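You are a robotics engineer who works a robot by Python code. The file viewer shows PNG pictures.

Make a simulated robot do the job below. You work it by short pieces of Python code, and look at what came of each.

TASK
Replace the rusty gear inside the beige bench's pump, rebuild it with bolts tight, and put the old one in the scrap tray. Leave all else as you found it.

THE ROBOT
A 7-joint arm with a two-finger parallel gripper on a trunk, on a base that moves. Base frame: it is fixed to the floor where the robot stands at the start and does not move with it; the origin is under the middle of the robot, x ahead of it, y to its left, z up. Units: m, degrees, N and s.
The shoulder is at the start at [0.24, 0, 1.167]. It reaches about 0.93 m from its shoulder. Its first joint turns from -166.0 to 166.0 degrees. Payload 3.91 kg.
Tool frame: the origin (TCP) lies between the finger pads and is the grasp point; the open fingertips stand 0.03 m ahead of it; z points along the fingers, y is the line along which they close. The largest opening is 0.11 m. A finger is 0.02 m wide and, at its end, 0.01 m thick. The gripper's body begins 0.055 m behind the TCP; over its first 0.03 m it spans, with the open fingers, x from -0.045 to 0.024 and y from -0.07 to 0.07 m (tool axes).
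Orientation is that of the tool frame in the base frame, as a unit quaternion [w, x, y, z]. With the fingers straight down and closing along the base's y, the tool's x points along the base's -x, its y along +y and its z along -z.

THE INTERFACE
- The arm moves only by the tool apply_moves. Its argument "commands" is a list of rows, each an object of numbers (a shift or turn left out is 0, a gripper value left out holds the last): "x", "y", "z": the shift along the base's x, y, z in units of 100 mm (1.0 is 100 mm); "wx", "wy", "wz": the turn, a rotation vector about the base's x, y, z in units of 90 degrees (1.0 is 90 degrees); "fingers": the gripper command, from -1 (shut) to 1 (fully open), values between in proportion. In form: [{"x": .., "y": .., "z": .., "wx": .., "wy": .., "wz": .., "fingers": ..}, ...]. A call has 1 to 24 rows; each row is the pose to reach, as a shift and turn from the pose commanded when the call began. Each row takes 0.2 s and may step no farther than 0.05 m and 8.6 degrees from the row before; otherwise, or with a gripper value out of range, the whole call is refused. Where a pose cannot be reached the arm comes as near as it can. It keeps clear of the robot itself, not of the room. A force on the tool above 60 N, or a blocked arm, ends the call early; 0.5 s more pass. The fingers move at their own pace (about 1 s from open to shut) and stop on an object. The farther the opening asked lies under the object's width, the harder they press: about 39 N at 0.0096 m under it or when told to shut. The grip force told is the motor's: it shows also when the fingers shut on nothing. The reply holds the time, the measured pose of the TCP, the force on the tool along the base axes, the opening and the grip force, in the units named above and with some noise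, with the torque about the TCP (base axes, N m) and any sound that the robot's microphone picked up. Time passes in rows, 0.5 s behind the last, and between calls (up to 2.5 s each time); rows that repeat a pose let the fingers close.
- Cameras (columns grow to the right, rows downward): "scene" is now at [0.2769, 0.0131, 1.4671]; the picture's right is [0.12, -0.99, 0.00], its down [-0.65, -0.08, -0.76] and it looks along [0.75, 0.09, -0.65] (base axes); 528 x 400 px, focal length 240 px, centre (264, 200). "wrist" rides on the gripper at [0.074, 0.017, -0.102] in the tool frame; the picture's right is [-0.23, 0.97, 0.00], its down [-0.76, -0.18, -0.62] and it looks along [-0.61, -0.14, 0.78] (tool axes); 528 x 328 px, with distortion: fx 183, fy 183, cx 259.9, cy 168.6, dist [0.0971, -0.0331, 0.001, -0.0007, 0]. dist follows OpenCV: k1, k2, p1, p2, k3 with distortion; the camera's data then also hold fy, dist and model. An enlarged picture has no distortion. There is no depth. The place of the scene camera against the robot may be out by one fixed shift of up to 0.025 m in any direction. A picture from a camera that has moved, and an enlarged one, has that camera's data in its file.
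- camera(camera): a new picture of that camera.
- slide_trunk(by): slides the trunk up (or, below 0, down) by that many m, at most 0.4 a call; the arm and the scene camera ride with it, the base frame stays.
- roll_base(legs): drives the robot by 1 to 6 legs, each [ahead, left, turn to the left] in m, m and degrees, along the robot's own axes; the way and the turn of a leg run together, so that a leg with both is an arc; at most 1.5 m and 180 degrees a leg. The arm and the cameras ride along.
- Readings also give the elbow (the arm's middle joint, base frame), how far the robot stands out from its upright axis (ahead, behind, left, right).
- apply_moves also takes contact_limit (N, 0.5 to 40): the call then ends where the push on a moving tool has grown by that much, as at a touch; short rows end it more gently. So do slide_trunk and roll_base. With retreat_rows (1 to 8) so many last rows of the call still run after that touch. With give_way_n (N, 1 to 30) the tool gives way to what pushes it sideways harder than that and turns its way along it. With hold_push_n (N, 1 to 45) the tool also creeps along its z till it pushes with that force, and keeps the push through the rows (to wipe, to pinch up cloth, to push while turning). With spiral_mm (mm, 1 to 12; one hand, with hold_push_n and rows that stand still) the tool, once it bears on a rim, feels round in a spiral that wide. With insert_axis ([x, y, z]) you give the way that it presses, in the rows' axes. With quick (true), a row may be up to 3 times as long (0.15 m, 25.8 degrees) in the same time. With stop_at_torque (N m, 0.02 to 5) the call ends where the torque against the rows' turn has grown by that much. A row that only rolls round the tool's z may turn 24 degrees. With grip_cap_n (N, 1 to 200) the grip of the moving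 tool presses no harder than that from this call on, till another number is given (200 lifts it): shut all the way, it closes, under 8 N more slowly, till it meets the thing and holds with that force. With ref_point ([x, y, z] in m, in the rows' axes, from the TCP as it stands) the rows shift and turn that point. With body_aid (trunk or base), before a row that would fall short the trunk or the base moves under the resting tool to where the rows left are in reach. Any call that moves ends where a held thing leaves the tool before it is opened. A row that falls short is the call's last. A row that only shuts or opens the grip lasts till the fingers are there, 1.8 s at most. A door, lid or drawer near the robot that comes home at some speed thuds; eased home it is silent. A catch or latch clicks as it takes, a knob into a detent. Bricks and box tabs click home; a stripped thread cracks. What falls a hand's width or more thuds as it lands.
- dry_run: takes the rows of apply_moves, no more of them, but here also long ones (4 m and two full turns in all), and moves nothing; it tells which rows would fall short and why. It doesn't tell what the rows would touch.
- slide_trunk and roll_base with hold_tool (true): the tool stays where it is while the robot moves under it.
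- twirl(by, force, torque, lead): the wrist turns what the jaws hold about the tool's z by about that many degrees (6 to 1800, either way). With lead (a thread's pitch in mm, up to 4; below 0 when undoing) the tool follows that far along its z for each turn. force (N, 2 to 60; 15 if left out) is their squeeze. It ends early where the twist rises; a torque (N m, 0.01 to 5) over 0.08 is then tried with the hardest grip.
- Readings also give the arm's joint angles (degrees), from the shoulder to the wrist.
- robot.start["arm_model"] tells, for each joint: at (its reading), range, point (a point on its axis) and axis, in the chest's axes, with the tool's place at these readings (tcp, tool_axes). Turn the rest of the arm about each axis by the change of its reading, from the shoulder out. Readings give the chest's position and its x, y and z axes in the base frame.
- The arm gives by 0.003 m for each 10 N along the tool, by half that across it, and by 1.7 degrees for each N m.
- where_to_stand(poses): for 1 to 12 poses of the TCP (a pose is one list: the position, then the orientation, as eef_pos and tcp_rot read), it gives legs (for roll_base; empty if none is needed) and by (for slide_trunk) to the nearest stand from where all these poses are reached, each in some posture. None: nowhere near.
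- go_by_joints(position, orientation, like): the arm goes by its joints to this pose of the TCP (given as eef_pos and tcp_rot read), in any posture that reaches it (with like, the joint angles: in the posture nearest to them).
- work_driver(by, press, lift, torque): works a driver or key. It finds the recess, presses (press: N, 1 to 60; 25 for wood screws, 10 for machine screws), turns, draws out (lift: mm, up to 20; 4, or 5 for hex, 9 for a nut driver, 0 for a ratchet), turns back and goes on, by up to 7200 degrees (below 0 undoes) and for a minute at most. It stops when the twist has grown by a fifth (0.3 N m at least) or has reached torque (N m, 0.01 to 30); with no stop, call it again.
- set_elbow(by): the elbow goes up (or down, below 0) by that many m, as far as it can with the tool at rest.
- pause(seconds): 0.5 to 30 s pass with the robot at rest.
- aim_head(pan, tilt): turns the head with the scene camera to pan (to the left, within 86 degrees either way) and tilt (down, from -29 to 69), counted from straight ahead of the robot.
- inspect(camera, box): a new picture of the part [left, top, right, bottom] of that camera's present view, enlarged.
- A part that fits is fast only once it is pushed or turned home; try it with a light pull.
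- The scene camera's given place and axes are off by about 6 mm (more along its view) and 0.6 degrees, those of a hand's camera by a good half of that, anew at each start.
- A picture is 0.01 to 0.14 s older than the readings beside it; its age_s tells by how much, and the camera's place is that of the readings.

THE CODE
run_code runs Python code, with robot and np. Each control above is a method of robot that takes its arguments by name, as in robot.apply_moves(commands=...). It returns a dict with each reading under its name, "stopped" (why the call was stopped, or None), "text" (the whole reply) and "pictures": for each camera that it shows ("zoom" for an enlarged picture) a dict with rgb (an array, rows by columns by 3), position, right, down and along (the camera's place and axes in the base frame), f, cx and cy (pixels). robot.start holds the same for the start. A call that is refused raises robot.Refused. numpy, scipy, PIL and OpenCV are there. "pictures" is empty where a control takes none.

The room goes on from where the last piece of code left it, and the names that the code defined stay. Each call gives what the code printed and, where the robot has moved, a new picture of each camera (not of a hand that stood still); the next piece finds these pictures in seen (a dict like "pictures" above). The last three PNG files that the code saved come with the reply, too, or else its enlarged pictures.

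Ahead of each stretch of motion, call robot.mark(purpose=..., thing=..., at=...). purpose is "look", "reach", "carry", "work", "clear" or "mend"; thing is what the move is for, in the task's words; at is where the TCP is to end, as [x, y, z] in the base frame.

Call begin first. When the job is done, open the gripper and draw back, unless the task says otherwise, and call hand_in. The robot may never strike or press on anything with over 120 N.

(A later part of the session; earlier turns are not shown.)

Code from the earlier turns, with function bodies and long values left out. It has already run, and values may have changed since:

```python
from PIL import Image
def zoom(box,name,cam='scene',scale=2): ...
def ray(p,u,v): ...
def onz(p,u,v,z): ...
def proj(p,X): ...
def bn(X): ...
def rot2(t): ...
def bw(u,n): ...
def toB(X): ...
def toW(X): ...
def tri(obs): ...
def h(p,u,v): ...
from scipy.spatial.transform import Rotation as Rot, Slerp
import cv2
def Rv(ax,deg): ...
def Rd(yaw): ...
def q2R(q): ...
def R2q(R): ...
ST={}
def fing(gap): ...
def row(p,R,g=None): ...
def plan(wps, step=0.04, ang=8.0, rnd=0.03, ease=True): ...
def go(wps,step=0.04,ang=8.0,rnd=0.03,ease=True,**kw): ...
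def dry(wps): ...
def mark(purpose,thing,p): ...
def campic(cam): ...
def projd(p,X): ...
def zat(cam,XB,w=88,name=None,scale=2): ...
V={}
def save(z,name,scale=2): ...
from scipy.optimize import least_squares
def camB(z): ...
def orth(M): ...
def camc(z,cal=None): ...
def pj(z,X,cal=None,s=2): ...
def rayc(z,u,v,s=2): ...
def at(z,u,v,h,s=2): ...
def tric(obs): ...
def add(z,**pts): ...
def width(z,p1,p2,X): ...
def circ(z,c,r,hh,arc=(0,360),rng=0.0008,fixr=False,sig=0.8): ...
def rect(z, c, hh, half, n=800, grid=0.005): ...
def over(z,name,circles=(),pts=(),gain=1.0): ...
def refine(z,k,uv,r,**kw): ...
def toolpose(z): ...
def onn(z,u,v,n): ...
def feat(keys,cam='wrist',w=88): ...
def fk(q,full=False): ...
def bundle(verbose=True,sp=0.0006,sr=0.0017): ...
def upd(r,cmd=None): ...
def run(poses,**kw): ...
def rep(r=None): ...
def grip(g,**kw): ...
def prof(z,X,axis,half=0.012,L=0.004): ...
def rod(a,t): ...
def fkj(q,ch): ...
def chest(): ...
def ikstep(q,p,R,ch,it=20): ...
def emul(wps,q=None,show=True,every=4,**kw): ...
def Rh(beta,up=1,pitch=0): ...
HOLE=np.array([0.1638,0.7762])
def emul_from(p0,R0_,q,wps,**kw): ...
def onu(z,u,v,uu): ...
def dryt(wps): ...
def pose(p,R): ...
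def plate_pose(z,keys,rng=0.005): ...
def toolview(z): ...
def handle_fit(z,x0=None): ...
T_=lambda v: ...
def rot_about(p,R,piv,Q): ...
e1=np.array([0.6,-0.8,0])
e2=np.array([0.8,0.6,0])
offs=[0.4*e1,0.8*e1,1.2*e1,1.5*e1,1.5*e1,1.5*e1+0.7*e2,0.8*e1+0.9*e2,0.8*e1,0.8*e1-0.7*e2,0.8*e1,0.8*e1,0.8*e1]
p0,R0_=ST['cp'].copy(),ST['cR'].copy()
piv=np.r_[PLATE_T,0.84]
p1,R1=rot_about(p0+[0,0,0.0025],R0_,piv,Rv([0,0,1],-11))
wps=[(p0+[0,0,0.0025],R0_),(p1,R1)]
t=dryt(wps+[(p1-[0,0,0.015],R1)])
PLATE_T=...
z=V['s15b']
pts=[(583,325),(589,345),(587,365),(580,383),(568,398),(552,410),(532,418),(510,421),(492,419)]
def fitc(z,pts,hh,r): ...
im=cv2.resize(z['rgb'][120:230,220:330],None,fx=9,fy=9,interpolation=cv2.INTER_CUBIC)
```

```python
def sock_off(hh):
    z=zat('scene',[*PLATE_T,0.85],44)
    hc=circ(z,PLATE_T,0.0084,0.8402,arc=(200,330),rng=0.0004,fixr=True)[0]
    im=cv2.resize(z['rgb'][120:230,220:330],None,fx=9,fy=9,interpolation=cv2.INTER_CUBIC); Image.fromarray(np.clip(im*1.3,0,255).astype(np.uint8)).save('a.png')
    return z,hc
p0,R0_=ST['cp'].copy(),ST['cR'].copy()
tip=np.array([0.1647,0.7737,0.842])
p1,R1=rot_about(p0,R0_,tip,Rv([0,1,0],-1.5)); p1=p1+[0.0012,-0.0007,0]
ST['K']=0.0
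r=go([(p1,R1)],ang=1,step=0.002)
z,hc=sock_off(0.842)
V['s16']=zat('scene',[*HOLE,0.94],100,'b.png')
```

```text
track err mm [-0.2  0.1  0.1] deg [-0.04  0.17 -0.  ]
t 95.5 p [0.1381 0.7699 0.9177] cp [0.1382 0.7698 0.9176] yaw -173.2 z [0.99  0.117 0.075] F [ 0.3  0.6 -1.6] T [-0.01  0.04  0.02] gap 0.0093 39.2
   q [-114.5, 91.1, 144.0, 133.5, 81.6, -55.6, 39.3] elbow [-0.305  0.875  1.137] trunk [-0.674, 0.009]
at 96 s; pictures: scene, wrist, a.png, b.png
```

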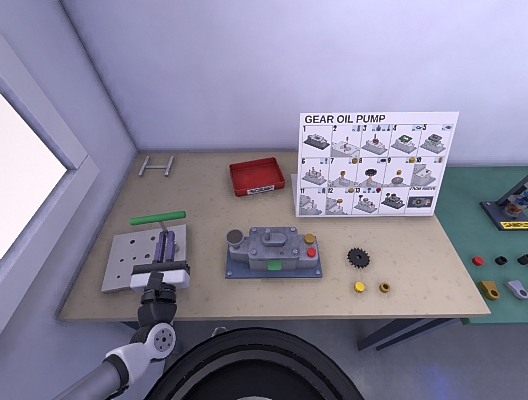

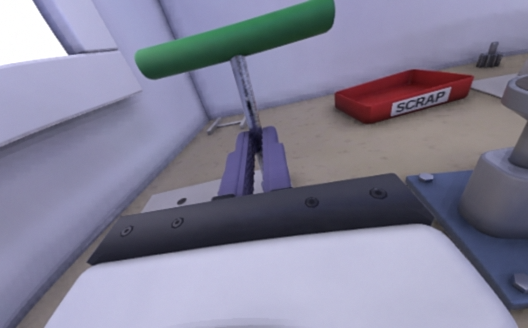

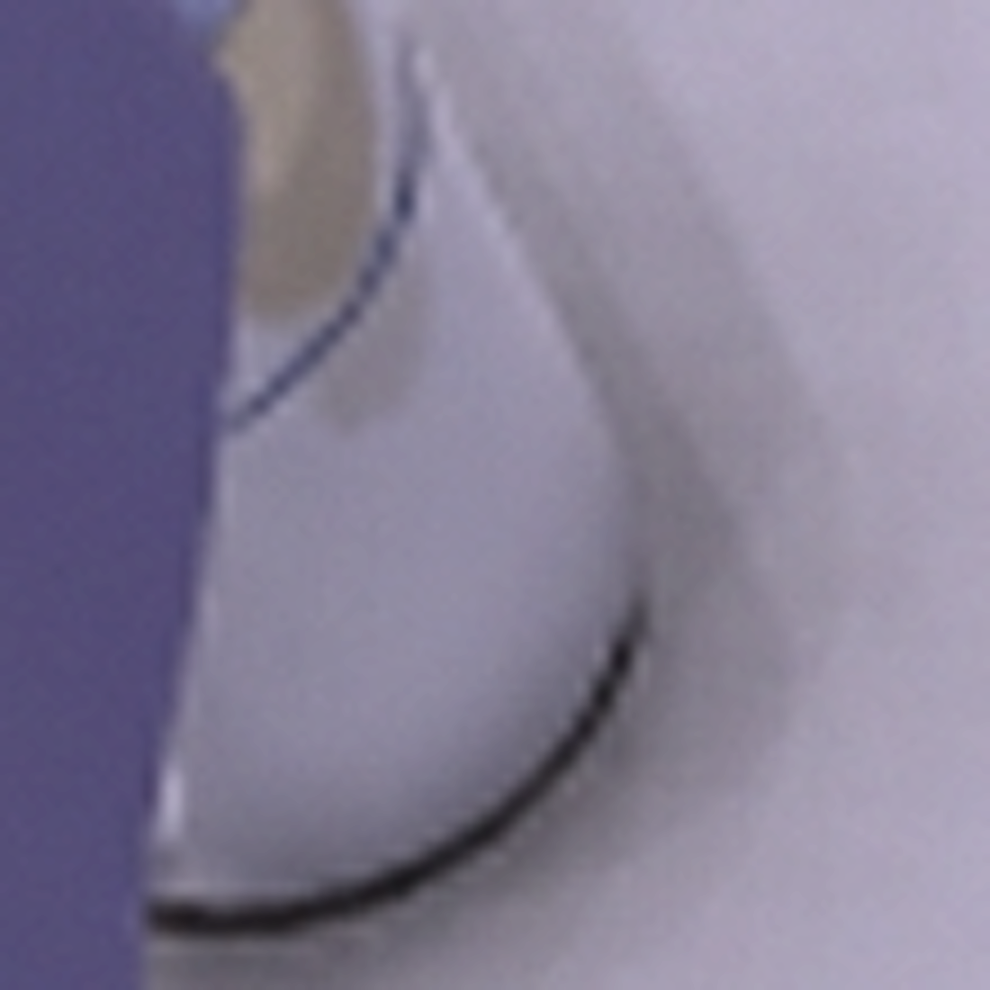

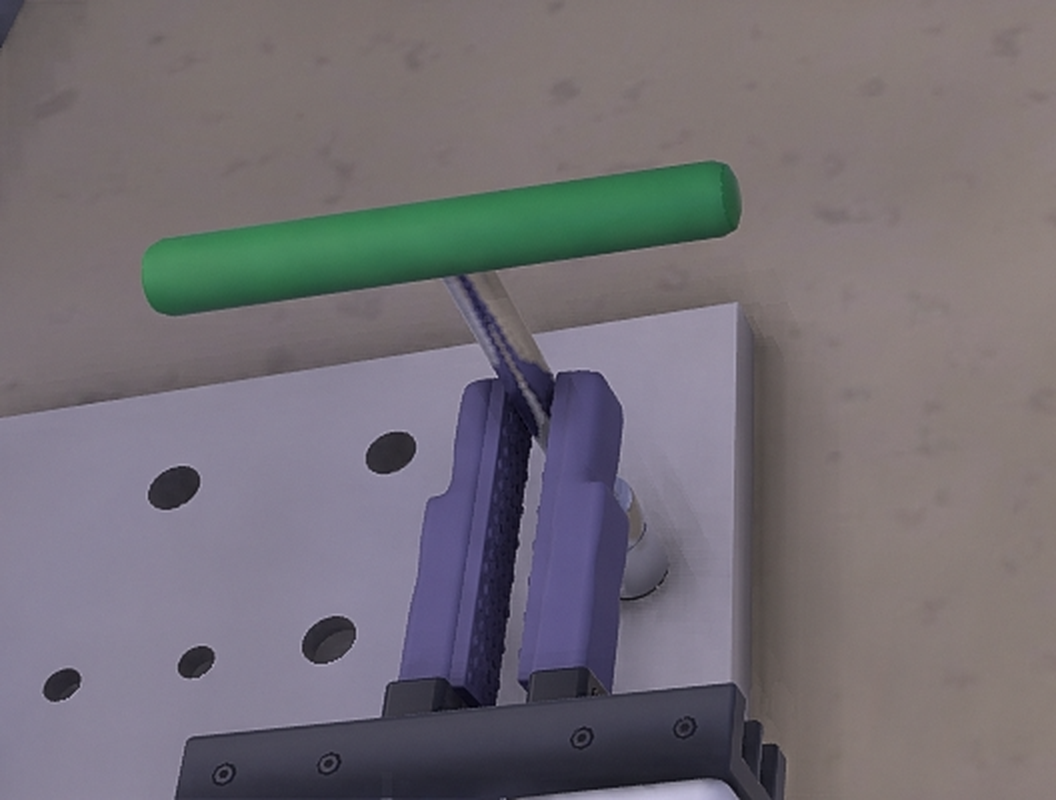

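```python
pts=[((220+u/9)*2,(120+v/9)*2) for u,v in [(632,600),(610,665),(565,735),(510,795),(450,843),(380,880),(300,902),(230,908),(160,900)]]
for hh in (0.8402,0.8415,0.8425):
    c0,e=fitc(z,pts,hh,0.008); print(hh,(c0-hc[:2])*1e3,e*1e3)
p1=ST['cp']+[-0.0001,0.0003,0]
r=go([(p1-[0,0,0.016],ST['cR'])],step=0.002,contact_limit=2.5)
z,hc=sock_off(0.842); print(hc,'grip point',(ST['p']+ST['R']@[0,0,0.028]))
```

```text
0.8402 [0.356  0.1081] 0.07582104482923603
0.8415 [-0.3192 -0.4053] 0.07468736943903875
0.8425 [-0.8386 -0.8002] 0.0738139875046135
t 96.8 p [0.1384 0.7695 0.9161] cp [0.1382 0.7698 0.9161] yaw -173.2 z [0.99  0.117 0.078] F [ 0.4 -0.1 -0.2] T [-0.   -0.04 -0.02] gap 0.0093 38.9
   q [-114.4, 90.8, 144.1, 133.2, 81.8, -55.7, 39.3] elbow [-0.308  0.874  1.135] trunk [-0.674, 0.009]
   >> stopped in row 4: the force on the tool changed by as much as was asked; the commanded pose now lies on the row's line, as far along as the tool got
[0.1654 0.7725 0.8402] grip point [0.1661 0.7728 0.9183]
at 97 s; pictures: scene, wrist, a.png
```

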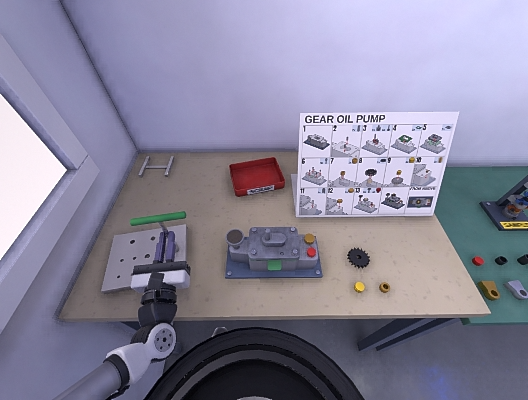

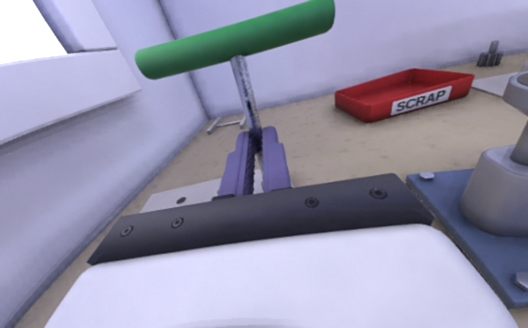

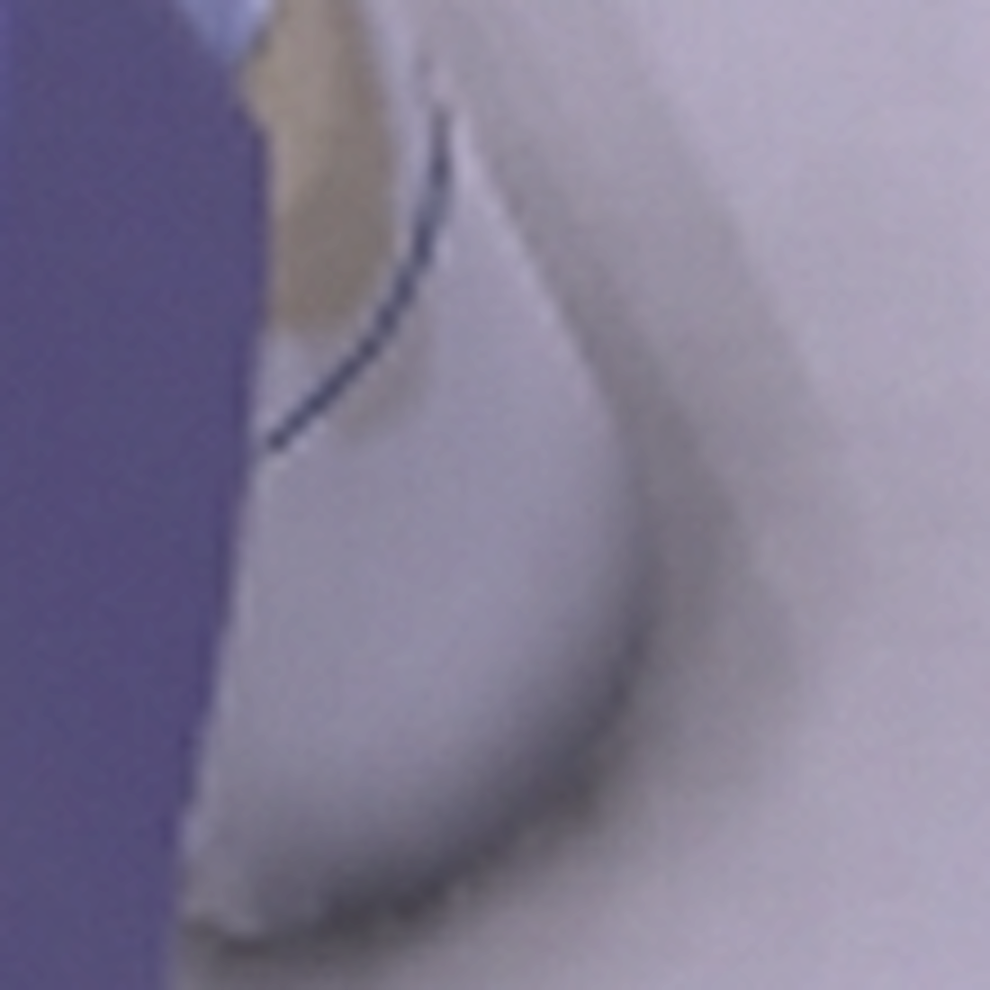

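```python
p0,R0_=ST['cp'].copy(),ST['cR'].copy()
e=np.array([0.3,0.95,0])
r=run([(p0+e*s*0.001,R0_,None) for s in list(np.linspace(0.2,1.8,9))+[1.8]*4],hold_push_n=2,insert_axis=[0,0,-1])
z,hc=sock_off(0.842); print(hc,'grip point',(ST['p']+ST['R']@[0,0,0.028]))
```

```text
t 99.5 p [0.1384 0.7709 0.9157] cp [0.1384 0.7709 0.9157] yaw -173.1 z [0.99  0.118 0.077] F [-0.4  0.4  1. ] T [-0.03  0.01 -0.02] gap 0.0093 39.2
   q [-114.5, 90.9, 144.1, 133.0, 81.9, -55.6, 38.9] elbow [-0.305  0.875  1.137] trunk [-0.674, 0.009]
   >> mean force: [-0.12, -0.01, 1.1]
[0.1658 0.7731 0.8402] grip point [0.1661 0.7743 0.9179]
at 100 s; pictures: scene, wrist, a.png
```

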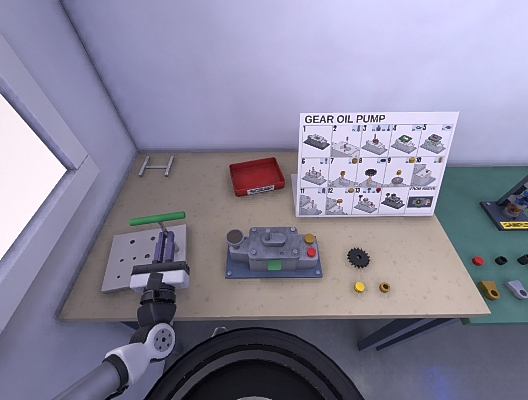

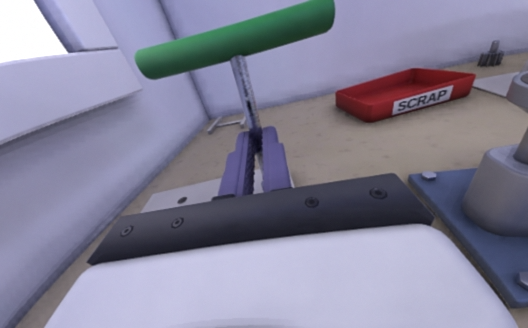

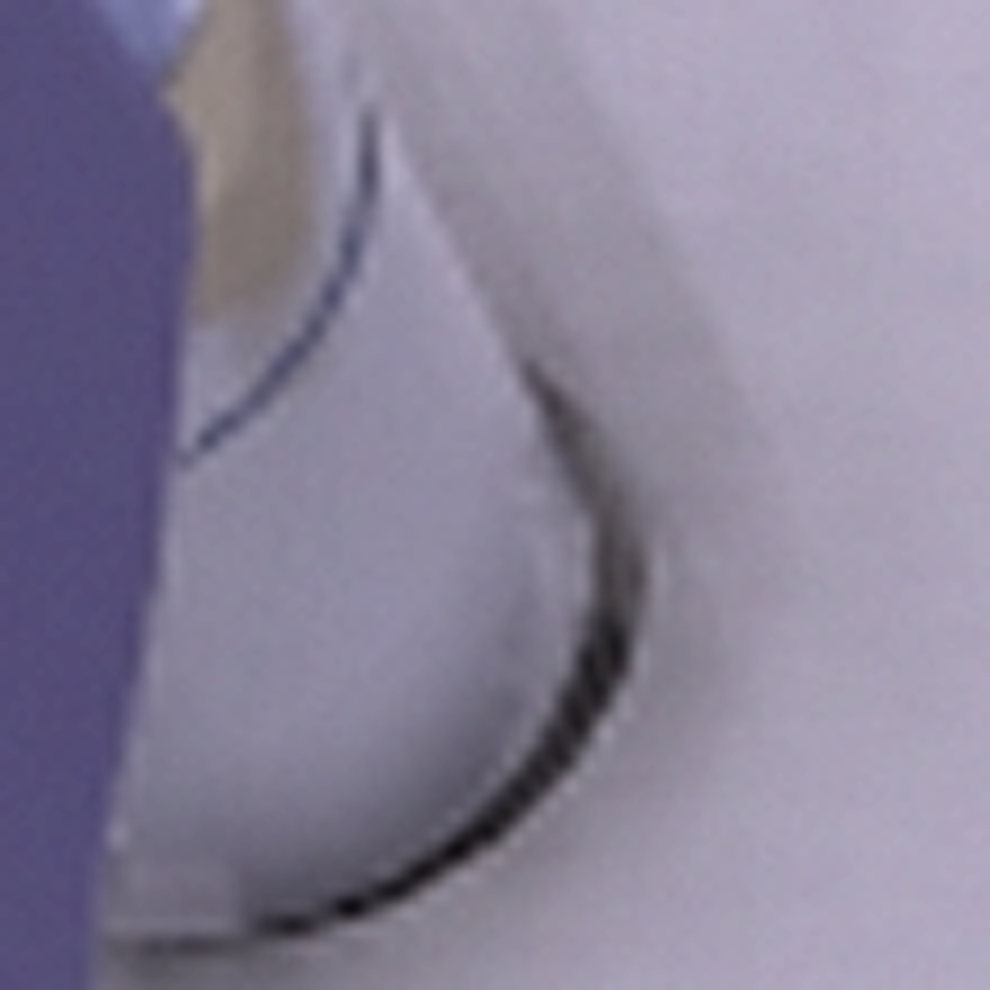

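```python
g=lambda L_:[((220+u/9)*2,(120+v/9)*2) for u,v in L_]
inner=g([(590,520),(595,570),(583,640),(558,705),(520,770),(470,825),(410,870),(340,903),(270,920)])
outer=g([(560,385),(612,465),(644,560),(635,650),(598,730),(545,795),(480,850),(400,900),(320,930),(240,946)])
ci,e1=fitc(z,inner,0.8402,0.008); co,e2=fitc(z,outer,0.8402,0.0084); print((ci-co)*1e3,e1*1e3,e2*1e3)
ci,e1=fitc(z,inner,0.8402,0.0076); print((ci-co)*1e3,e1*1e3)
V['s17']=zat('scene',[*HOLE,0.94],100)
PLATE_R,PLATE_T=plate_pose(V['s17'],['g1','g2','m1','m2'])
V['w17']=zat('wrist',ST['p']+ST['R']@[0.03,0,0.0235],300); print(handle_fit(V['w17']))
```

```text
[-0.1205  0.8094] 0.09812956747337447 0.16735392662288115
[-0.3198  0.3883] 0.17635316603567713
g1 [0.1896 0.8991] 6.42 0.03
g2 [0.2002 0.8456] 6.41 0.03
m1 [0.1341 0.9075] 4.33 0.03
m2 [0.1403 0.8763] 4.33 0.03
big hole [0.1658 0.7731] turn -0.3798271341637638
(array([ 0.0664,  0.0349, -0.0096,  0.0665]), np.float64(7.11635409253418e-05))
at 100 s; pictures: 296_zoom.png, 298_zoom.png
```

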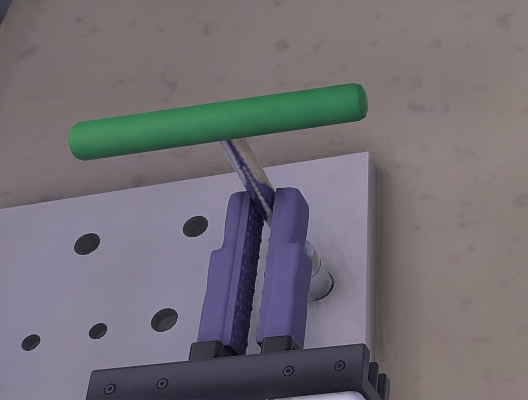

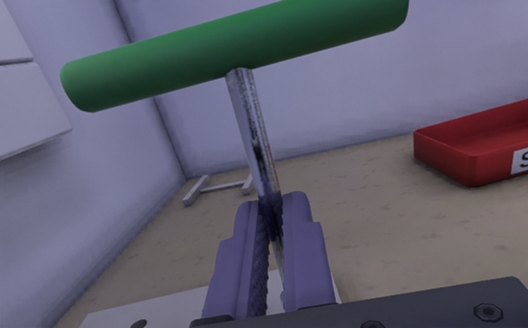

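```python
p0,R0_=ST['cp'].copy(),ST['cR'].copy()
e=np.array([0.35,-0.7,0])
r=run([(p0+e*s*0.001,R0_,None) for s in [0.3,0.6,0.8,1.0,1.1,1.2]+[1.3]*5],hold_push_n=2.5,insert_axis=[0,0,-1])
z,hc=sock_off(0.842); print(hc,'grip point',(ST['p']+ST['R']@[0,0,0.028]))
```

```text
t 102.1 p [0.1383 0.7709 0.9157] cp [0.1383 0.7709 0.9157] yaw -173.3 z [0.99  0.116 0.077] F [-0.3 -0.3  2.4] T [ 0.02 -0.02 -0.04] gap 0.0093 39.4
   q [-114.5, 90.9, 144.1, 132.9, 82.0, -55.7, 38.9] elbow [-0.305  0.875  1.137] trunk [-0.674, 0.009]
   >> mean force: [0.01, 0.16, 0.22]
[0.1658 0.773  0.8402] grip point [0.1661 0.7741 0.9178]
at 102 s; pictures: scene, wrist, a.png
```

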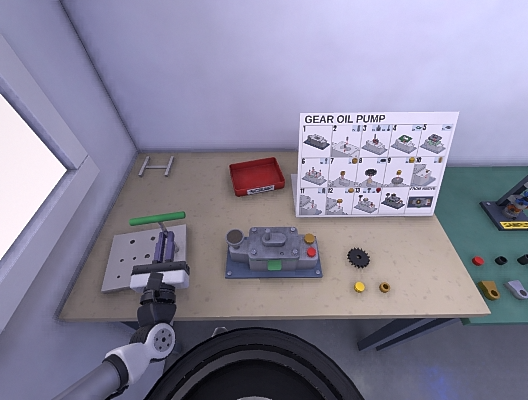

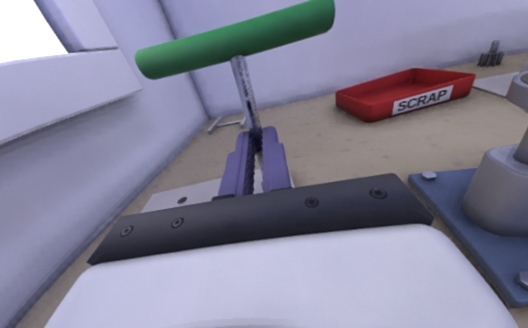

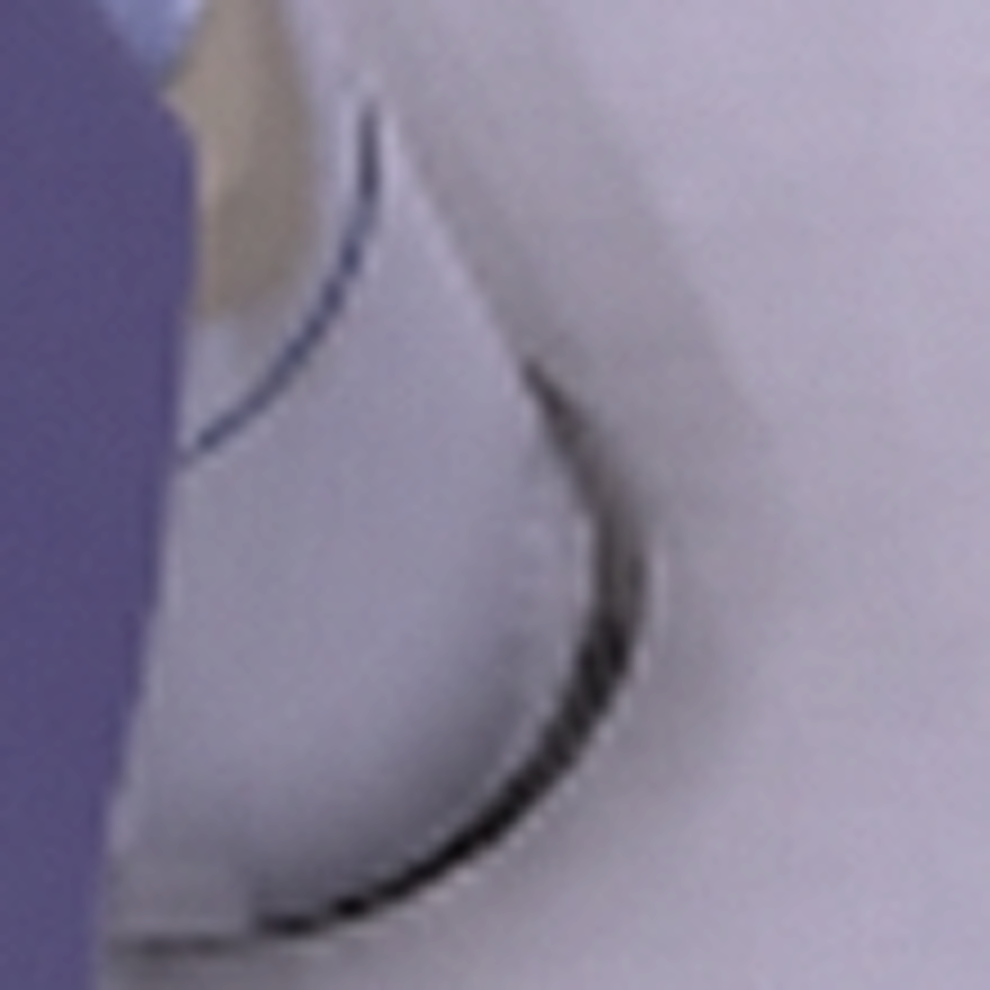

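```python
import time
p0,R0_=ST['cp'].copy(),ST['cR'].copy()
r=run([(p0+e*s*0.001,R0_,None) for s in [0.3,0.5,0.7,0.9,1.0]+[1.1]*5],hold_push_n=2.5,insert_axis=[0,0,-1])
z,hc=sock_off(0.842); print(hc,'grip point',(ST['p']+ST['R']@[0,0,0.028]))
```

```text
t 104.3 p [0.1399 0.7703 0.9106] cp [0.1399 0.7703 0.9106] yaw -173.3 z [0.99  0.116 0.076] F [-0.1  0.2 -1.4] T [0.   0.09 0.  ] gap 0.0093 38.9
   q [-114.2, 90.2, 144.4, 132.4, 82.2, -55.8, 39.0] elbow [-0.306  0.877  1.132] trunk [-0.674, 0.009]
   >> mean force: [0.08, 0.14, -1.54]
[0.1656 0.7732 0.8402] grip point [0.1676 0.7735 0.9128]
at 104 s; pictures: scene, wrist, a.png
```

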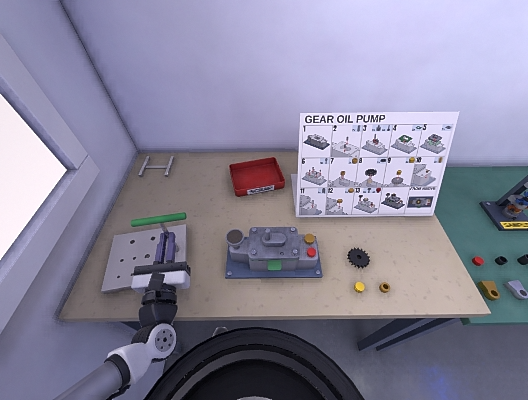

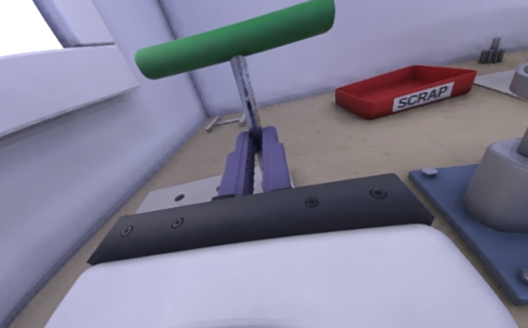

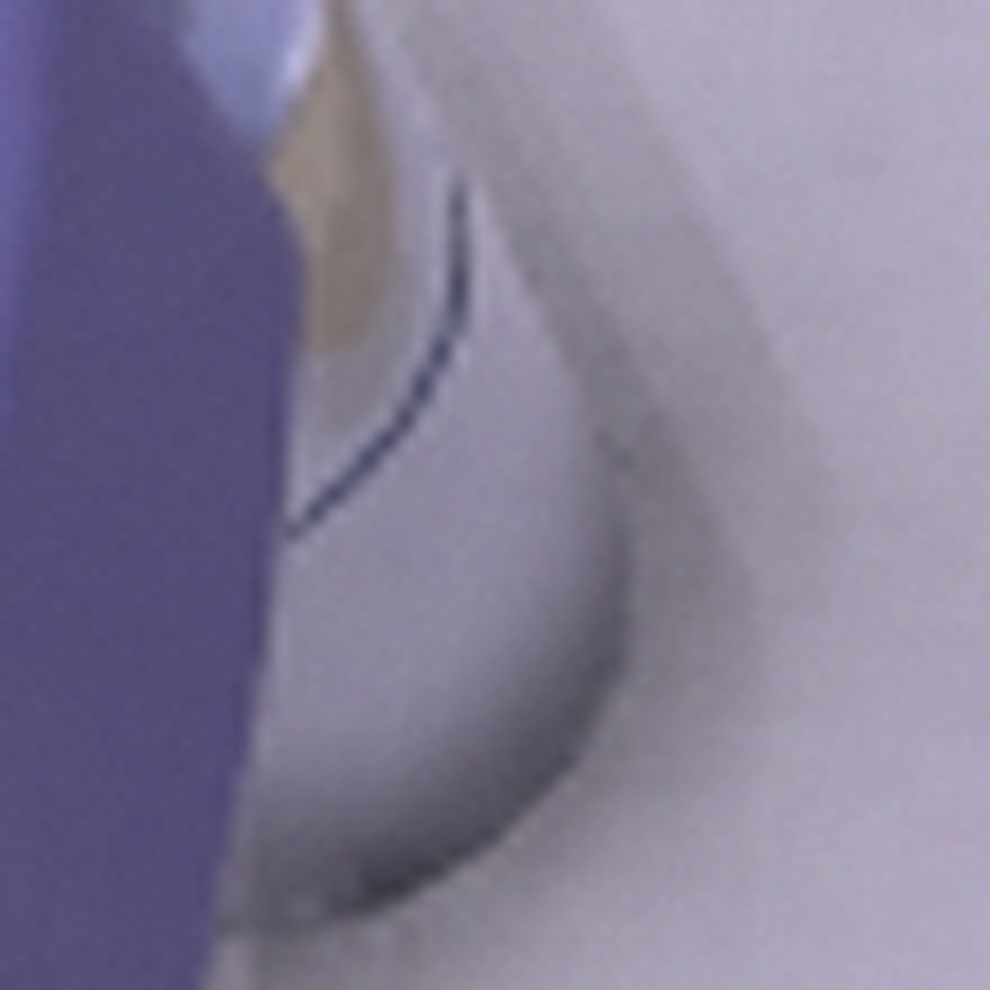

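```python
mark('carry','T-handle socket wrench',ST['cp']-[0,0,0.007])
r=go([(ST['cp']-[0,0,0.014],ST['cR'])],step=0.002,contact_limit=3.5)
print('grip point',(ST['p']+ST['R']@[0,0,0.028]))
V['s18']=zat('scene',[*HOLE,0.93],100,'a.png')
PLATE_R,PLATE_T=plate_pose(V['s18'],['g1','g2','m1','m2'])
```

```text
t 106.5 p [0.1387 0.7686 0.9014] cp [0.1399 0.7703 0.9014] yaw -173.2 z [0.99  0.117 0.076] F [ 0.8  1.7 -0.4] T [ 0.02 -0.02  0.01] gap 0.0093 38.4
   q [-115.1, 88.4, 144.5, 131.4, 83.6, -54.8, 39.2] elbow [-0.308  0.872  1.122] trunk [-0.671, 0.011]
   >> stopped in row 8: the force on the tool changed by as much as was asked; the commanded pose now lies on the row's line, as far along as the tool got
grip point [0.1665 0.7719 0.9035]
g1 [0.1896 0.8983] 6.42 0.03
g2 [0.2001 0.8448] 6.42 0.03
m1 [0.1341 0.9067] 4.35 0.03
m2 [0.1402 0.8756] 4.36 0.03
big hole [0.1655 0.7723] turn -0.5172367189562512
at 106 s; pictures: scene, wrist, a.png
```

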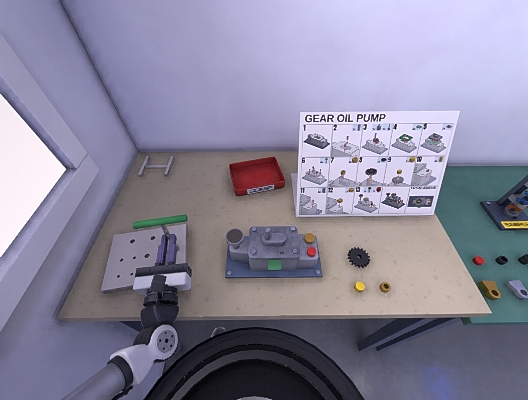

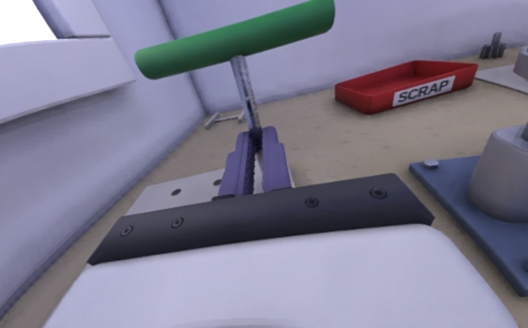

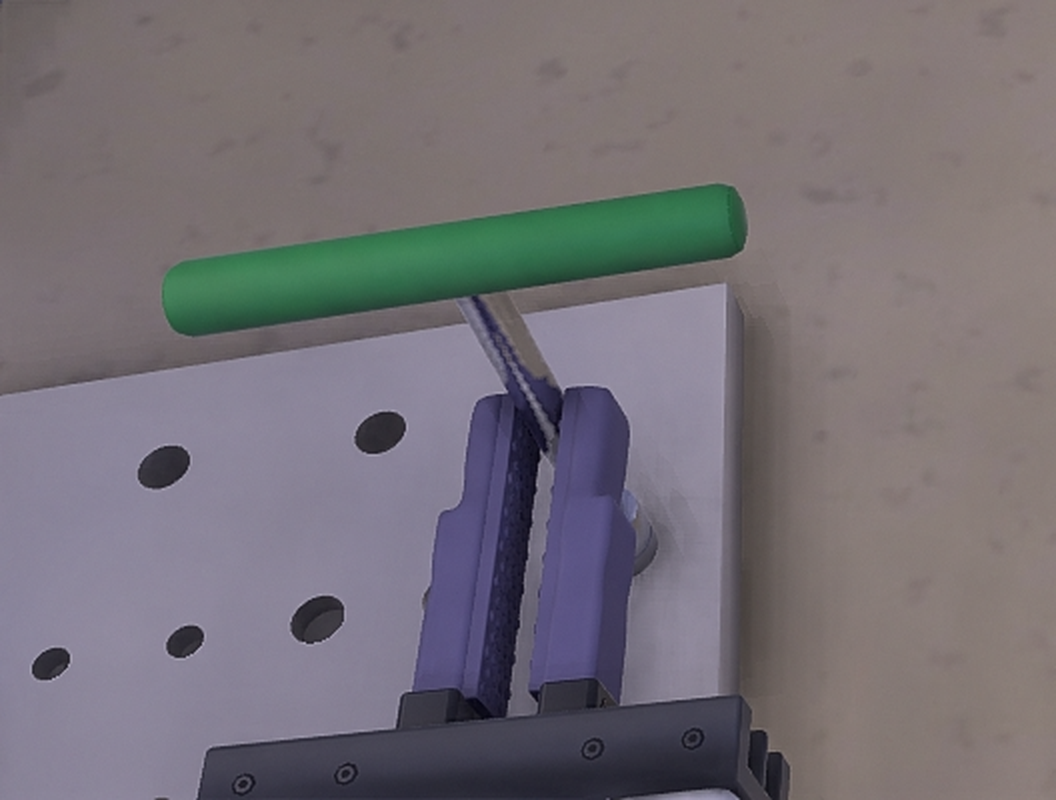

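```python
ST['K']=0.25
SIDE=(ST['p'].copy(),ST['R'].copy(),np.r_[PLATE_T,0.826]); SIDEQ=list(r['joint angles'])
mark('clear','T-handle socket wrench',ST['cp']-ST['cR'][:,2]*0.03)
r=grip(0.035)
z=zat('scene',[*HOLE,0.93],100,'a.png')
Hc=np.r_[PLATE_T,0.970]
p1=ST['cp']-ST['cR'][:,2]*0.022+[0,0,0.004]
Rm=Slerp([0,1],Rot.from_matrix([ST['cR'],Rd(-83)]))
wps=[(p1,ST['cR']),(p1+[-0.002,0,0.09],Rm(0.3).as_matrix()),(Hc+[-0.02,0,0.085],Rm(0.7).as_matrix(),0.04),(Hc+[0,0,0.055],Rd(-83))]
o=emul(wps,rnd=0.02,every=3)
ps=plan(wps,rnd=0.02); print(len(ps),dryt(ps))
for p_,R_,g_ in ps[:12]: print((p_+R_[:,2]*0.03).round(3),end=' ')
```

```text
track err mm [-1.4 -0.  -0.5] deg [ 0.09 -0.04  0.19]
t 107.4 p [0.1385 0.7703 0.9009] cp [0.1395 0.7703 0.9013] yaw -173.1 z [0.99  0.119 0.077] F [-0.1 -0.4  0.3] T [ 0.02 -0.01  0.03] gap 0.0351 0.0
   q [-115.1, 88.5, 144.5, 131.3, 83.6, -54.7, 39.0] elbow [-0.308  0.874  1.12 ] trunk [-0.671, 0.011]
   >> mean force: [-0.23, -0.16, -0.11]
0 [-118.   90.  146.  134.   86.  -54.   38.] 0.0 elbow [-0.33  0.86  1.13] wrist [-0.08  0.74  0.89]
3 [-117.  104.  136.  147.   44.  -58.   46.] 0.0781 elbow [-0.31  0.86  1.22] wrist [-0.07  0.72  0.99]
6 [-116.  121.  112.  147.   -5.  -56.   41.] 0.2267 elbow [-0.29  0.83  1.33] wrist [-0.01  0.75  1.11]
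9 [-113.  124.   92.  147.  -58.  -55.   53.] 0.0526 elbow [-0.26  0.82  1.36] wrist [0.04 0.7  1.2 ]
12 [-106.  124.   89.  136.  -92.  -61.   62.] 0.0 elbow [-0.22  0.83  1.36] wrist [0.09 0.72 1.24]
15 [ -96.  124.   97.  122. -114.  -67.   66.] 0.0 elbow [-0.17  0.84  1.35] wrist [0.16 0.76 1.23]
16 [ -95.  124.   99.  120. -117.  -67.   66.] 0.0 elbow [-0.17  0.84  1.35] wrist [0.17 0.77 1.23]
17 would fall short: row 1, 4, 5, 6, 7, 8, 9, 10, 11, 12, 13, 14, 15, 16, 17 (row 1: the arm would meet the robot's body; short by 0.005 m and 0.0 degrees; another posture of the arm reaches the last pose; with body_aid the robot looks for a place from which the rows are in reach)
[0.15  0.772 0.911] [0.147 0.774 0.924] [0.146 0.776 0.94 ] [0.144 0.778 0.957] [0.143 0.779 0.973] [0.144 0.78  0.986] [0.146 0.782 0.993] [0.148 0.783 1.   ] [0.151 0.783 1.008] [0.153 0.783 1.015] [0.155 0.783 1.02 ] [0.157 0.782 1.021]
at 108 s; pictures: scene, wrist, a.png
```

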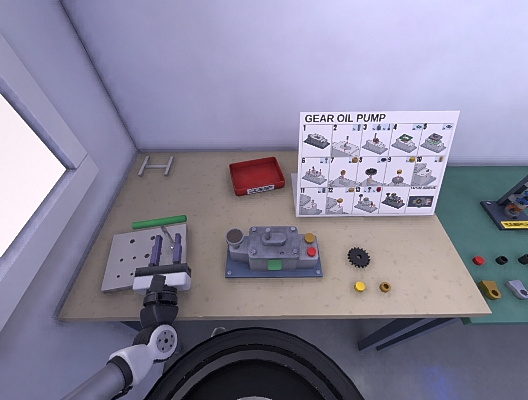

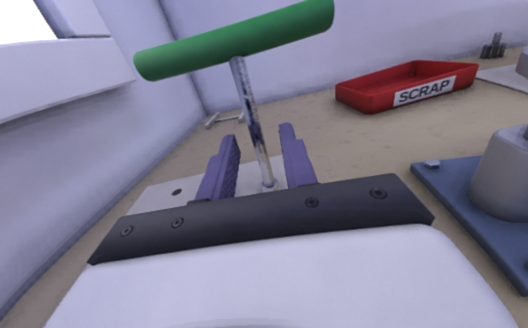

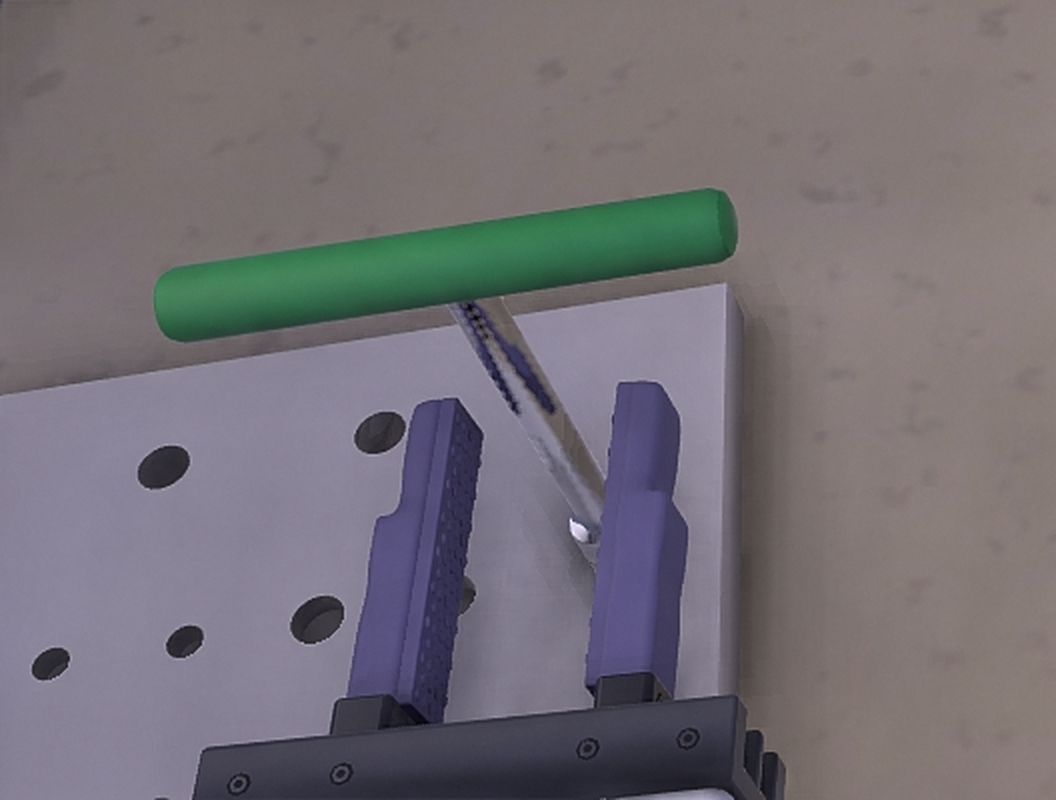

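```python
def Rbp(beta,pitch,roll=0): return Rv([0,0,1],beta)@Rv([0,1,0],pitch)@Rh(0)@Rv([0,0,1],roll)
def W(tip,R,g=None): return (np.array(tip)-R[:,2]*0.03,R,g)
print(np.abs(Rbp(0,90,-97)-Rd(-83)).max(),np.abs(Rbp(0,90,97)-Rd(-83)).max(),np.abs(Rbp(0,90,83)-Rd(97)).max(),np.abs(Rbp(0,90,-83)-Rd(97)).max())
cands={}
for du in (0.03,0.05):
  for b in (0,-10):
    for fin,rl in ((-83,-97),(97,83)):
        wps=[W([0.153,0.774,0.905],Rbp(5,3)),W([0.143,0.774+du*0.6,0.91],Rbp(b,25,rl*0.05)),W([0.142,0.774+du,0.965],Rbp(b,48,rl*0.25)),W([0.15,0.774+du*0.7,1.005],Rbp(b/2,70,rl*0.6),0.04),W([*PLATE_T,0.997],Rd(fin))]
        ps=plan(wps,rnd=0.015); o=emul(wps,rnd=0.015,show=False)
        cands[(du,b,fin)]=wps
        print(du,b,fin,len(ps),dryt(ps[:24])[:120],'| emul',round(max(x[1] for x in o),3),o[-1][0].round(),'maxq4',max(x[0][3] for x in o).round())
```

```text
2.220446049250313e-16 1.9850923032826442 2.220446049250313e-16 1.9850923032826442
0.03 0 -83 20 would fall short: row 5, 6, 7, 8, 9, 10, 11, 12, 13, 14, 15, 16, 17, 18, 19, 20 (row 5: the arm would meet the robot's b | emul 0.0 [ -95.  124.   98.  120. -117.  -67.   67.] maxq4 142.0
0.03 0 97 18 would fall short: row 5, 6, 7, 8, 9, 10, 11, 12, 13, 14, 15, 16, 17, 18 (row 5: the arm would meet the robot's body; sho | emul 1.117 [ -91.   80.   72.  120.  -90. -111.  172.] maxq4 141.0
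0.03 -10 -83 21 would fall short: row 5, 6, 7, 8, 9, 10, 11, 12, 13, 14, 15, 16, 17, 18, 19, 20, 21 (row 5: the arm would meet the robot | emul 1.39 [ -70.  124.  147.  142.  134.  -48. -172.] maxq4 142.0
0.03 -10 97 18 would fall short: row 5, 6, 7, 8, 9, 10, 11, 12, 13, 14, 15, 16, 17, 18 (row 5: the arm would meet the robot's body; sho | emul 1.181 [-57. 124. 147. 119. 164. -59. -82.] maxq4 136.0
0.05 0 -83 20 would fall short: row 5, 6, 7, 8, 9, 10, 11, 12, 13, 14, 15, 16, 17, 18, 19, 20 (row 5: the arm would meet the robot's b | emul 0.0 [ -95.  124.   98.  120. -117.  -67.   67.] maxq4 140.0
0.05 0 97 18 would fall short: row 5, 6, 7, 8, 9, 10, 11, 12, 13, 14, 15, 16, 17, 18 (row 5: the arm would meet the robot's body; sho | emul 0.211 [-95. 124.  98. 120.  63.  68.  66.] maxq4 139.0
0.05 -10 -83 21 would fall short: row 5, 6, 7, 8, 9, 10, 11, 12, 13, 14, 15, 16, 17, 18, 19, 20, 21 (row 5: the arm would meet the robot | emul 1.396 [ -71.  124.  147.  142.  134.  -48. -172.] maxq4 142.0
0.05 -10 97 18 would fall short: row 5, 6, 7, 8, 9, 10, 11, 12, 13, 14, 15, 16, 17, 18 (row 5: the arm would meet the robot's body; sho | emul 1.181 [-57. 124. 147. 119. 164. -59. -82.] maxq4 135.0
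at 108 s; pictures: scene, wrist
```

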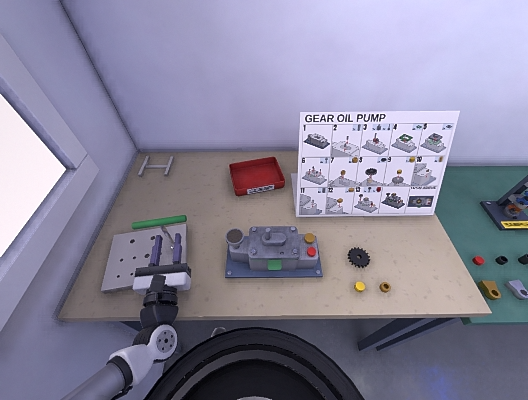

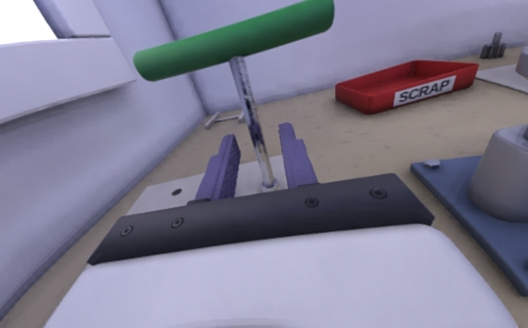

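```python
def clear_wrench(ps,gap=0.035):
    pts=[]
    for y in (-1,1):
        for zz in np.linspace(-0.055,0.03,9):
            for x in (-0.01,0.01):
                for yy in (gap/2,gap/2+0.012): pts.append([x,y*yy,zz])
    for x in (-0.045,0.024):
        for y in np.linspace(-0.07,0.07,9): pts.append([x,y,-0.055])
    pts+=[[0.105,0.017,-0.11],[0.085,0.04,-0.09],[0.085,0,-0.09]]
    pts=np.array(pts); hd=np.array([-0.117,0.993,0]); out=[]
    for p_,R_,*_ in ps:
        X=p_+pts@R_.T
        t=np.clip((X-Hc)@hd,-0.058,0.058); d1=np.linalg.norm(X-Hc-t[:,None]*hd,axis=1)-0.008
        d2=np.linalg.norm(X-np.c_[np.tile(Hc[:2],(len(X),1)),np.clip(X[:,2],0.82,0.97)],axis=1)-0.005
        out.append(min(d1.min(),d2.min(),(X[:,2]-0.84).min()))
    return np.array(out)
t0=time.time(); good=[]
for b in (7,18,30):
  for du in (-0.02,0.0,0.04,0.09):
    for z2 in (0.885,0.92):
        wps=[W([0.156,0.773,0.903],Rbp(7,3)),W([0.152,0.773+du*0.6,z2],Rbp(b,28,-5)),W([0.143,0.773+du,0.94],Rbp(b,52,-20)),W([0.146,0.773+du*0.7,1.0],Rbp(b/2,72,-55),0.04),W([*PLATE_T,0.997],Rd(-83))]
        ps=plan(wps,rnd=0.015); t=dryt(ps[:24])
        print(b,du,z2,len(ps),'clear',clear_wrench(ps).min().round(3),t[:40],t[t.find('('):][:75])
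        cands[(b,du,z2)]=wps
print(time.time()-t0)
```

```text
7 -0.02 0.885 19 clear -0.003 would fall short: row 6, 7, 8, 9, 10, 11 (row 6: joint 4 at its end (1 is at the shoulder); short by 0.015 m and 6.0
7 -0.02 0.92 19 clear -0.003 would fall short: row 5, 6, 7, 8, 9, 10, (row 5: joint 4 at its end (1 is at the shoulder); short by 0.01 m and 8.0 
7 0.0 0.885 19 clear -0.004 would fall short: row 6, 7, 8, 9, 10, 11 (row 6: the arm would meet the robot's body; short by 0.014 m and 6.0 degre
7 0.0 0.92 19 clear -0.004 would fall short: row 5, 6, 7, 8, 9, 10, (row 5: the arm would meet the robot's body; short by 0.006 m and 5.0 degre
7 0.04 0.885 19 clear -0.006 would fall short: row 6, 7, 8, 9, 10, 11 (row 6: the arm would meet the robot's body; short by 0.016 m and 7.0 degre
7 0.04 0.92 19 clear -0.006 would fall short: row 5, 6, 7, 8, 9, 10, (row 5: the arm would meet the robot's body; short by 0.008 m and 6.0 degre
7 0.09 0.885 19 clear -0.001 would fall short: row 6, 7, 8, 9, 10, 11 (row 6: the arm would meet the robot's body; short by 0.02 m and 8.0 degree
7 0.09 0.92 19 clear -0.001 would fall short: row 5, 6, 7, 8, 9, 10, (row 5: the arm would meet the robot's body; short by 0.016 m and 8.0 degre
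18 -0.02 0.885 18 clear -0.005 would fall short: row 5, 6, 7, 8, 9, 10, (row 5: joint 4 at its end (1 is at the shoulder); short by 0.005 m and 7.0
18 -0.02 0.92 18 clear -0.005 would fall short: row 4, 5, 6, 7, 8, 9,  (row 4: joint 4 at its end (1 is at the shoulder); short by 0.007 m and 5.0
18 0.0 0.885 18 clear -0.004 would fall short: row 5, 6, 7, 8, 9, 10, (row 5: joint 4 at its end (1 is at the shoulder); short by 0.003 m and 4.0
18 0.0 0.92 18 clear -0.004 would fall short: row 4, 5, 6, 7, 8, 9,  (row 4: joint 4 at its end (1 is at the shoulder); short by 0.004 m and 4.0
18 0.04 0.885 18 clear -0.008 would fall short: row 7, 8, 9, 10, 11, 1 (row 7: the arm would meet the robot's body; short by 0.018 m and 7.0 degre
18 0.04 0.92 18 clear -0.008 would fall short: row 5, 6, 7, 8, 9, 10, (row 5: joint 4 at its end (1 is at the shoulder); short by 0.007 m and 5.0
18 0.09 0.885 18 clear -0.003 would fall short: row 6, 7, 8, 9, 10, 11 (row 6: the arm would meet the robot's body; short by 0.007 m and 3.0 degre
18 0.09 0.92 18 clear -0.003 would fall short: row 5, 6, 7, 8, 9, 10, (row 5: the arm would meet the robot's body; short by 0.005 m and 2.0 degre
30 -0.02 0.885 18 clear -0.003 would fall short: row 5, 6, 7, 8, 9, 10, (row 5: joint 4 at its end (1 is at the shoulder); short by 0.005 m and 7.0
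30 -0.02 0.92 18 clear -0.003 would fall short: row 4, 5, 6, 7, 8, 9,  (row 4: joint 4 at its end (1 is at the shoulder); short by 0.006 m and 4.0
30 0.0 0.885 18 clear -0.005 would fall short: row 5, 6, 7, 8, 9, 10, (row 5: joint 4 at its end (1 is at the shoulder); short by 0.002 m and 5.0
30 0.0 0.92 18 clear -0.005 would fall short: row 4, 5, 6, 7, 8, 9,  (row 4: joint 4 at its end (1 is at the shoulder); short by 0.004 m and 3.0
30 0.04 0.885 18 clear -0.006 would fall short: row 6, 7, 8, 9, 10, 11 (row 6: joint 4 at its end (1 is at the shoulder); short by 0.004 m and 7.0
30 0.04 0.92 18 clear -0.006 would fall short: row 5, 6, 7, 8, 9, 10, (row 5: joint 4 at its end (1 is at the shoulder); short by 0.008 m and 8.0
30 0.09 0.885 18 clear -0.003 would fall short: row 8, 9, 10, 11, 12,  (row 8: the arm would meet the robot's body; short by 0.011 m and 4.0 degre
30 0.09 0.92 18 clear -0.003 would fall short: row 6, 8, 9, 10, 11, 1 (row 6: joint 4 at its end (1 is at the shoulder); short by 0.011 m and 7.0
14.309241533279419
at 108 s; pictures: scene, wrist
```

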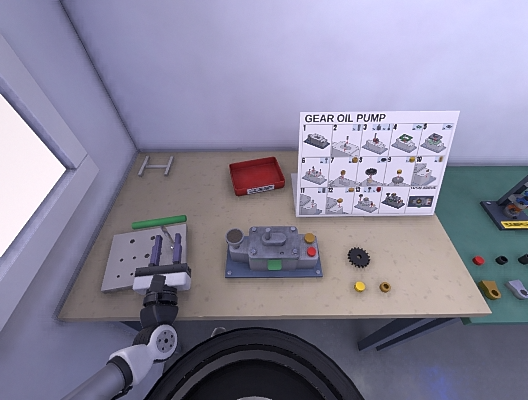

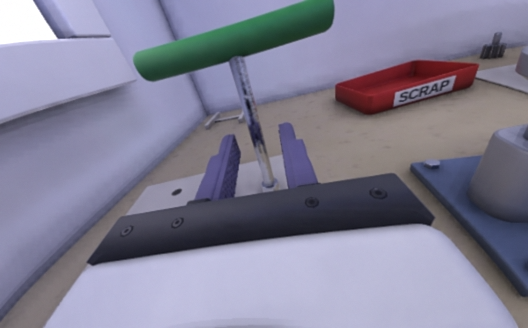

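```python
def upway(b=8,du=0.0):
    return [W([0.148,0.7715,0.905],Rbp(7,2)),W([0.14,0.772+du*0.6,0.93],Rbp(b,28,-5)),W([0.132,0.772+du,0.975],Rbp(b,50,-20)),W([0.146,0.772+du*0.7,1.008],Rbp(b/2,72,-55),0.04),W([*PLATE_T,0.997],Rd(-83))]
for sh in ((-0.04,0),(-0.03,-0.04),(-0.03,-0.08),(0,-0.08),(0,-0.12),(-0.04,-0.12)):
  for b,du in ((8,0),(20,0.0),(15,0.03)):
    wps=upway(b,du); ps=plan(wps,rnd=0.015); S=-np.array([*sh,0])
    t=dryt([(ST['cp']+S,ST['cR'])]+[(p_+S,R_) for p_,R_,_ in ps][:23])
    print(sh,b,du,len(ps),'clear',clear_wrench(ps).min().round(3),t[:40],t[t.find('('):][:75])
```

```text
(-0.04, 0) 8 0 19 clear 0.01 would fall short: row 6, 7, 8, 9, 10, 11 (row 6: the arm would meet the robot's body; short by 0.006 m and 3.0 degre
(-0.04, 0) 20 0.0 18 clear 0.005 would fall short: row 6, 7, 8, 9, 10, 11 (row 6: joint 4 at its end (1 is at the shoulder); short by 0.011 m and 8.0
(-0.04, 0) 15 0.03 18 clear 0.004 would fall short: row 7, 8, 9, 10, 11, 1 (row 7: the arm would meet the robot's body; short by 0.003 m and 2.0 degre
(-0.03, -0.04) 8 0 19 clear 0.01 would fall short: row 6, 7, 8, 9, 10, 11 (row 6: the arm would meet the robot's body; short by 0.01 m and 6.0 degree
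(-0.03, -0.04) 20 0.0 18 clear 0.005 would fall short: row 7, 8, 9, 10, 11, 1 (row 7: the arm would meet the robot's body; short by 0.015 m and 7.0 degre
(-0.03, -0.04) 15 0.03 18 clear 0.004 would fall short: row 6, 7, 8, 9, 10, 11 (row 6: the arm would meet the robot's body; short by 0.009 m and 5.0 degre
(-0.03, -0.08) 8 0 19 clear 0.01 would fall short: row 6, 7, 8, 9, 10, 11 (row 6: the arm would meet the robot's body; short by 0.013 m and 8.0 degre
(-0.03, -0.08) 20 0.0 18 clear 0.005 would fall short: row 6, 7, 8, 9, 10, 11 (row 6: the arm would meet the robot's body; short by 0.004 m and 3.0 degre
(-0.03, -0.08) 15 0.03 18 clear 0.004 would fall short: row 6, 7, 8, 9, 10, 11 (row 6: the arm would meet the robot's body; short by 0.012 m and 7.0 degre
(0, -0.08) 8 0 19 clear 0.01 would fall short: row 5, 6, 7, 8, 9, 10, (row 5: the arm would meet the robot's body; short by 0.008 m and 6.0 degre
(0, -0.08) 20 0.0 18 clear 0.005 would fall short: row 5, 6, 7, 8, 9, 10, (row 5: the arm would meet the robot's body; short by 0.003 m and 2.0 degre
(0, -0.08) 15 0.03 18 clear 0.004 would fall short: row 5, 6, 7, 8, 9, 10, (row 5: the arm would meet the robot's body; short by 0.009 m and 6.0 degre
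(0, -0.12) 8 0 19 clear 0.01 would fall short: row 5, 6, 7, 8, 9, 10, (row 5: the arm would meet the robot's body; short by 0.011 m and 7.0 degre
(0, -0.12) 20 0.0 18 clear 0.005 would fall short: row 5, 6, 7, 8, 9, 10, (row 5: the arm would meet the robot's body; short by 0.005 m and 4.0 degre
(0, -0.12) 15 0.03 18 clear 0.004 would fall short: row 5, 6, 7, 8, 9, 10, (row 5: the arm would meet the robot's body; short by 0.01 m and 6.0 degree
(-0.04, -0.12) 8 0 19 clear 0.01 would fall short: row 6, 7, 8, 9, 10, 11 (row 6: the arm would meet the robot's body; short by 0.01 m and 6.0 degree
(-0.04, -0.12) 20 0.0 18 clear 0.005 would fall short: row 6, 7, 8, 9, 10, 11 (row 6: the arm would meet the robot's body; short by 0.005 m and 4.0 degre
(-0.04, -0.12) 15 0.03 18 clear 0.004 would fall short: row 6, 7, 8, 9, 10, 11 (row 6: the arm would meet the robot's body; short by 0.01 m and 6.0 degree
at 108 s; pictures: scene, wrist
```

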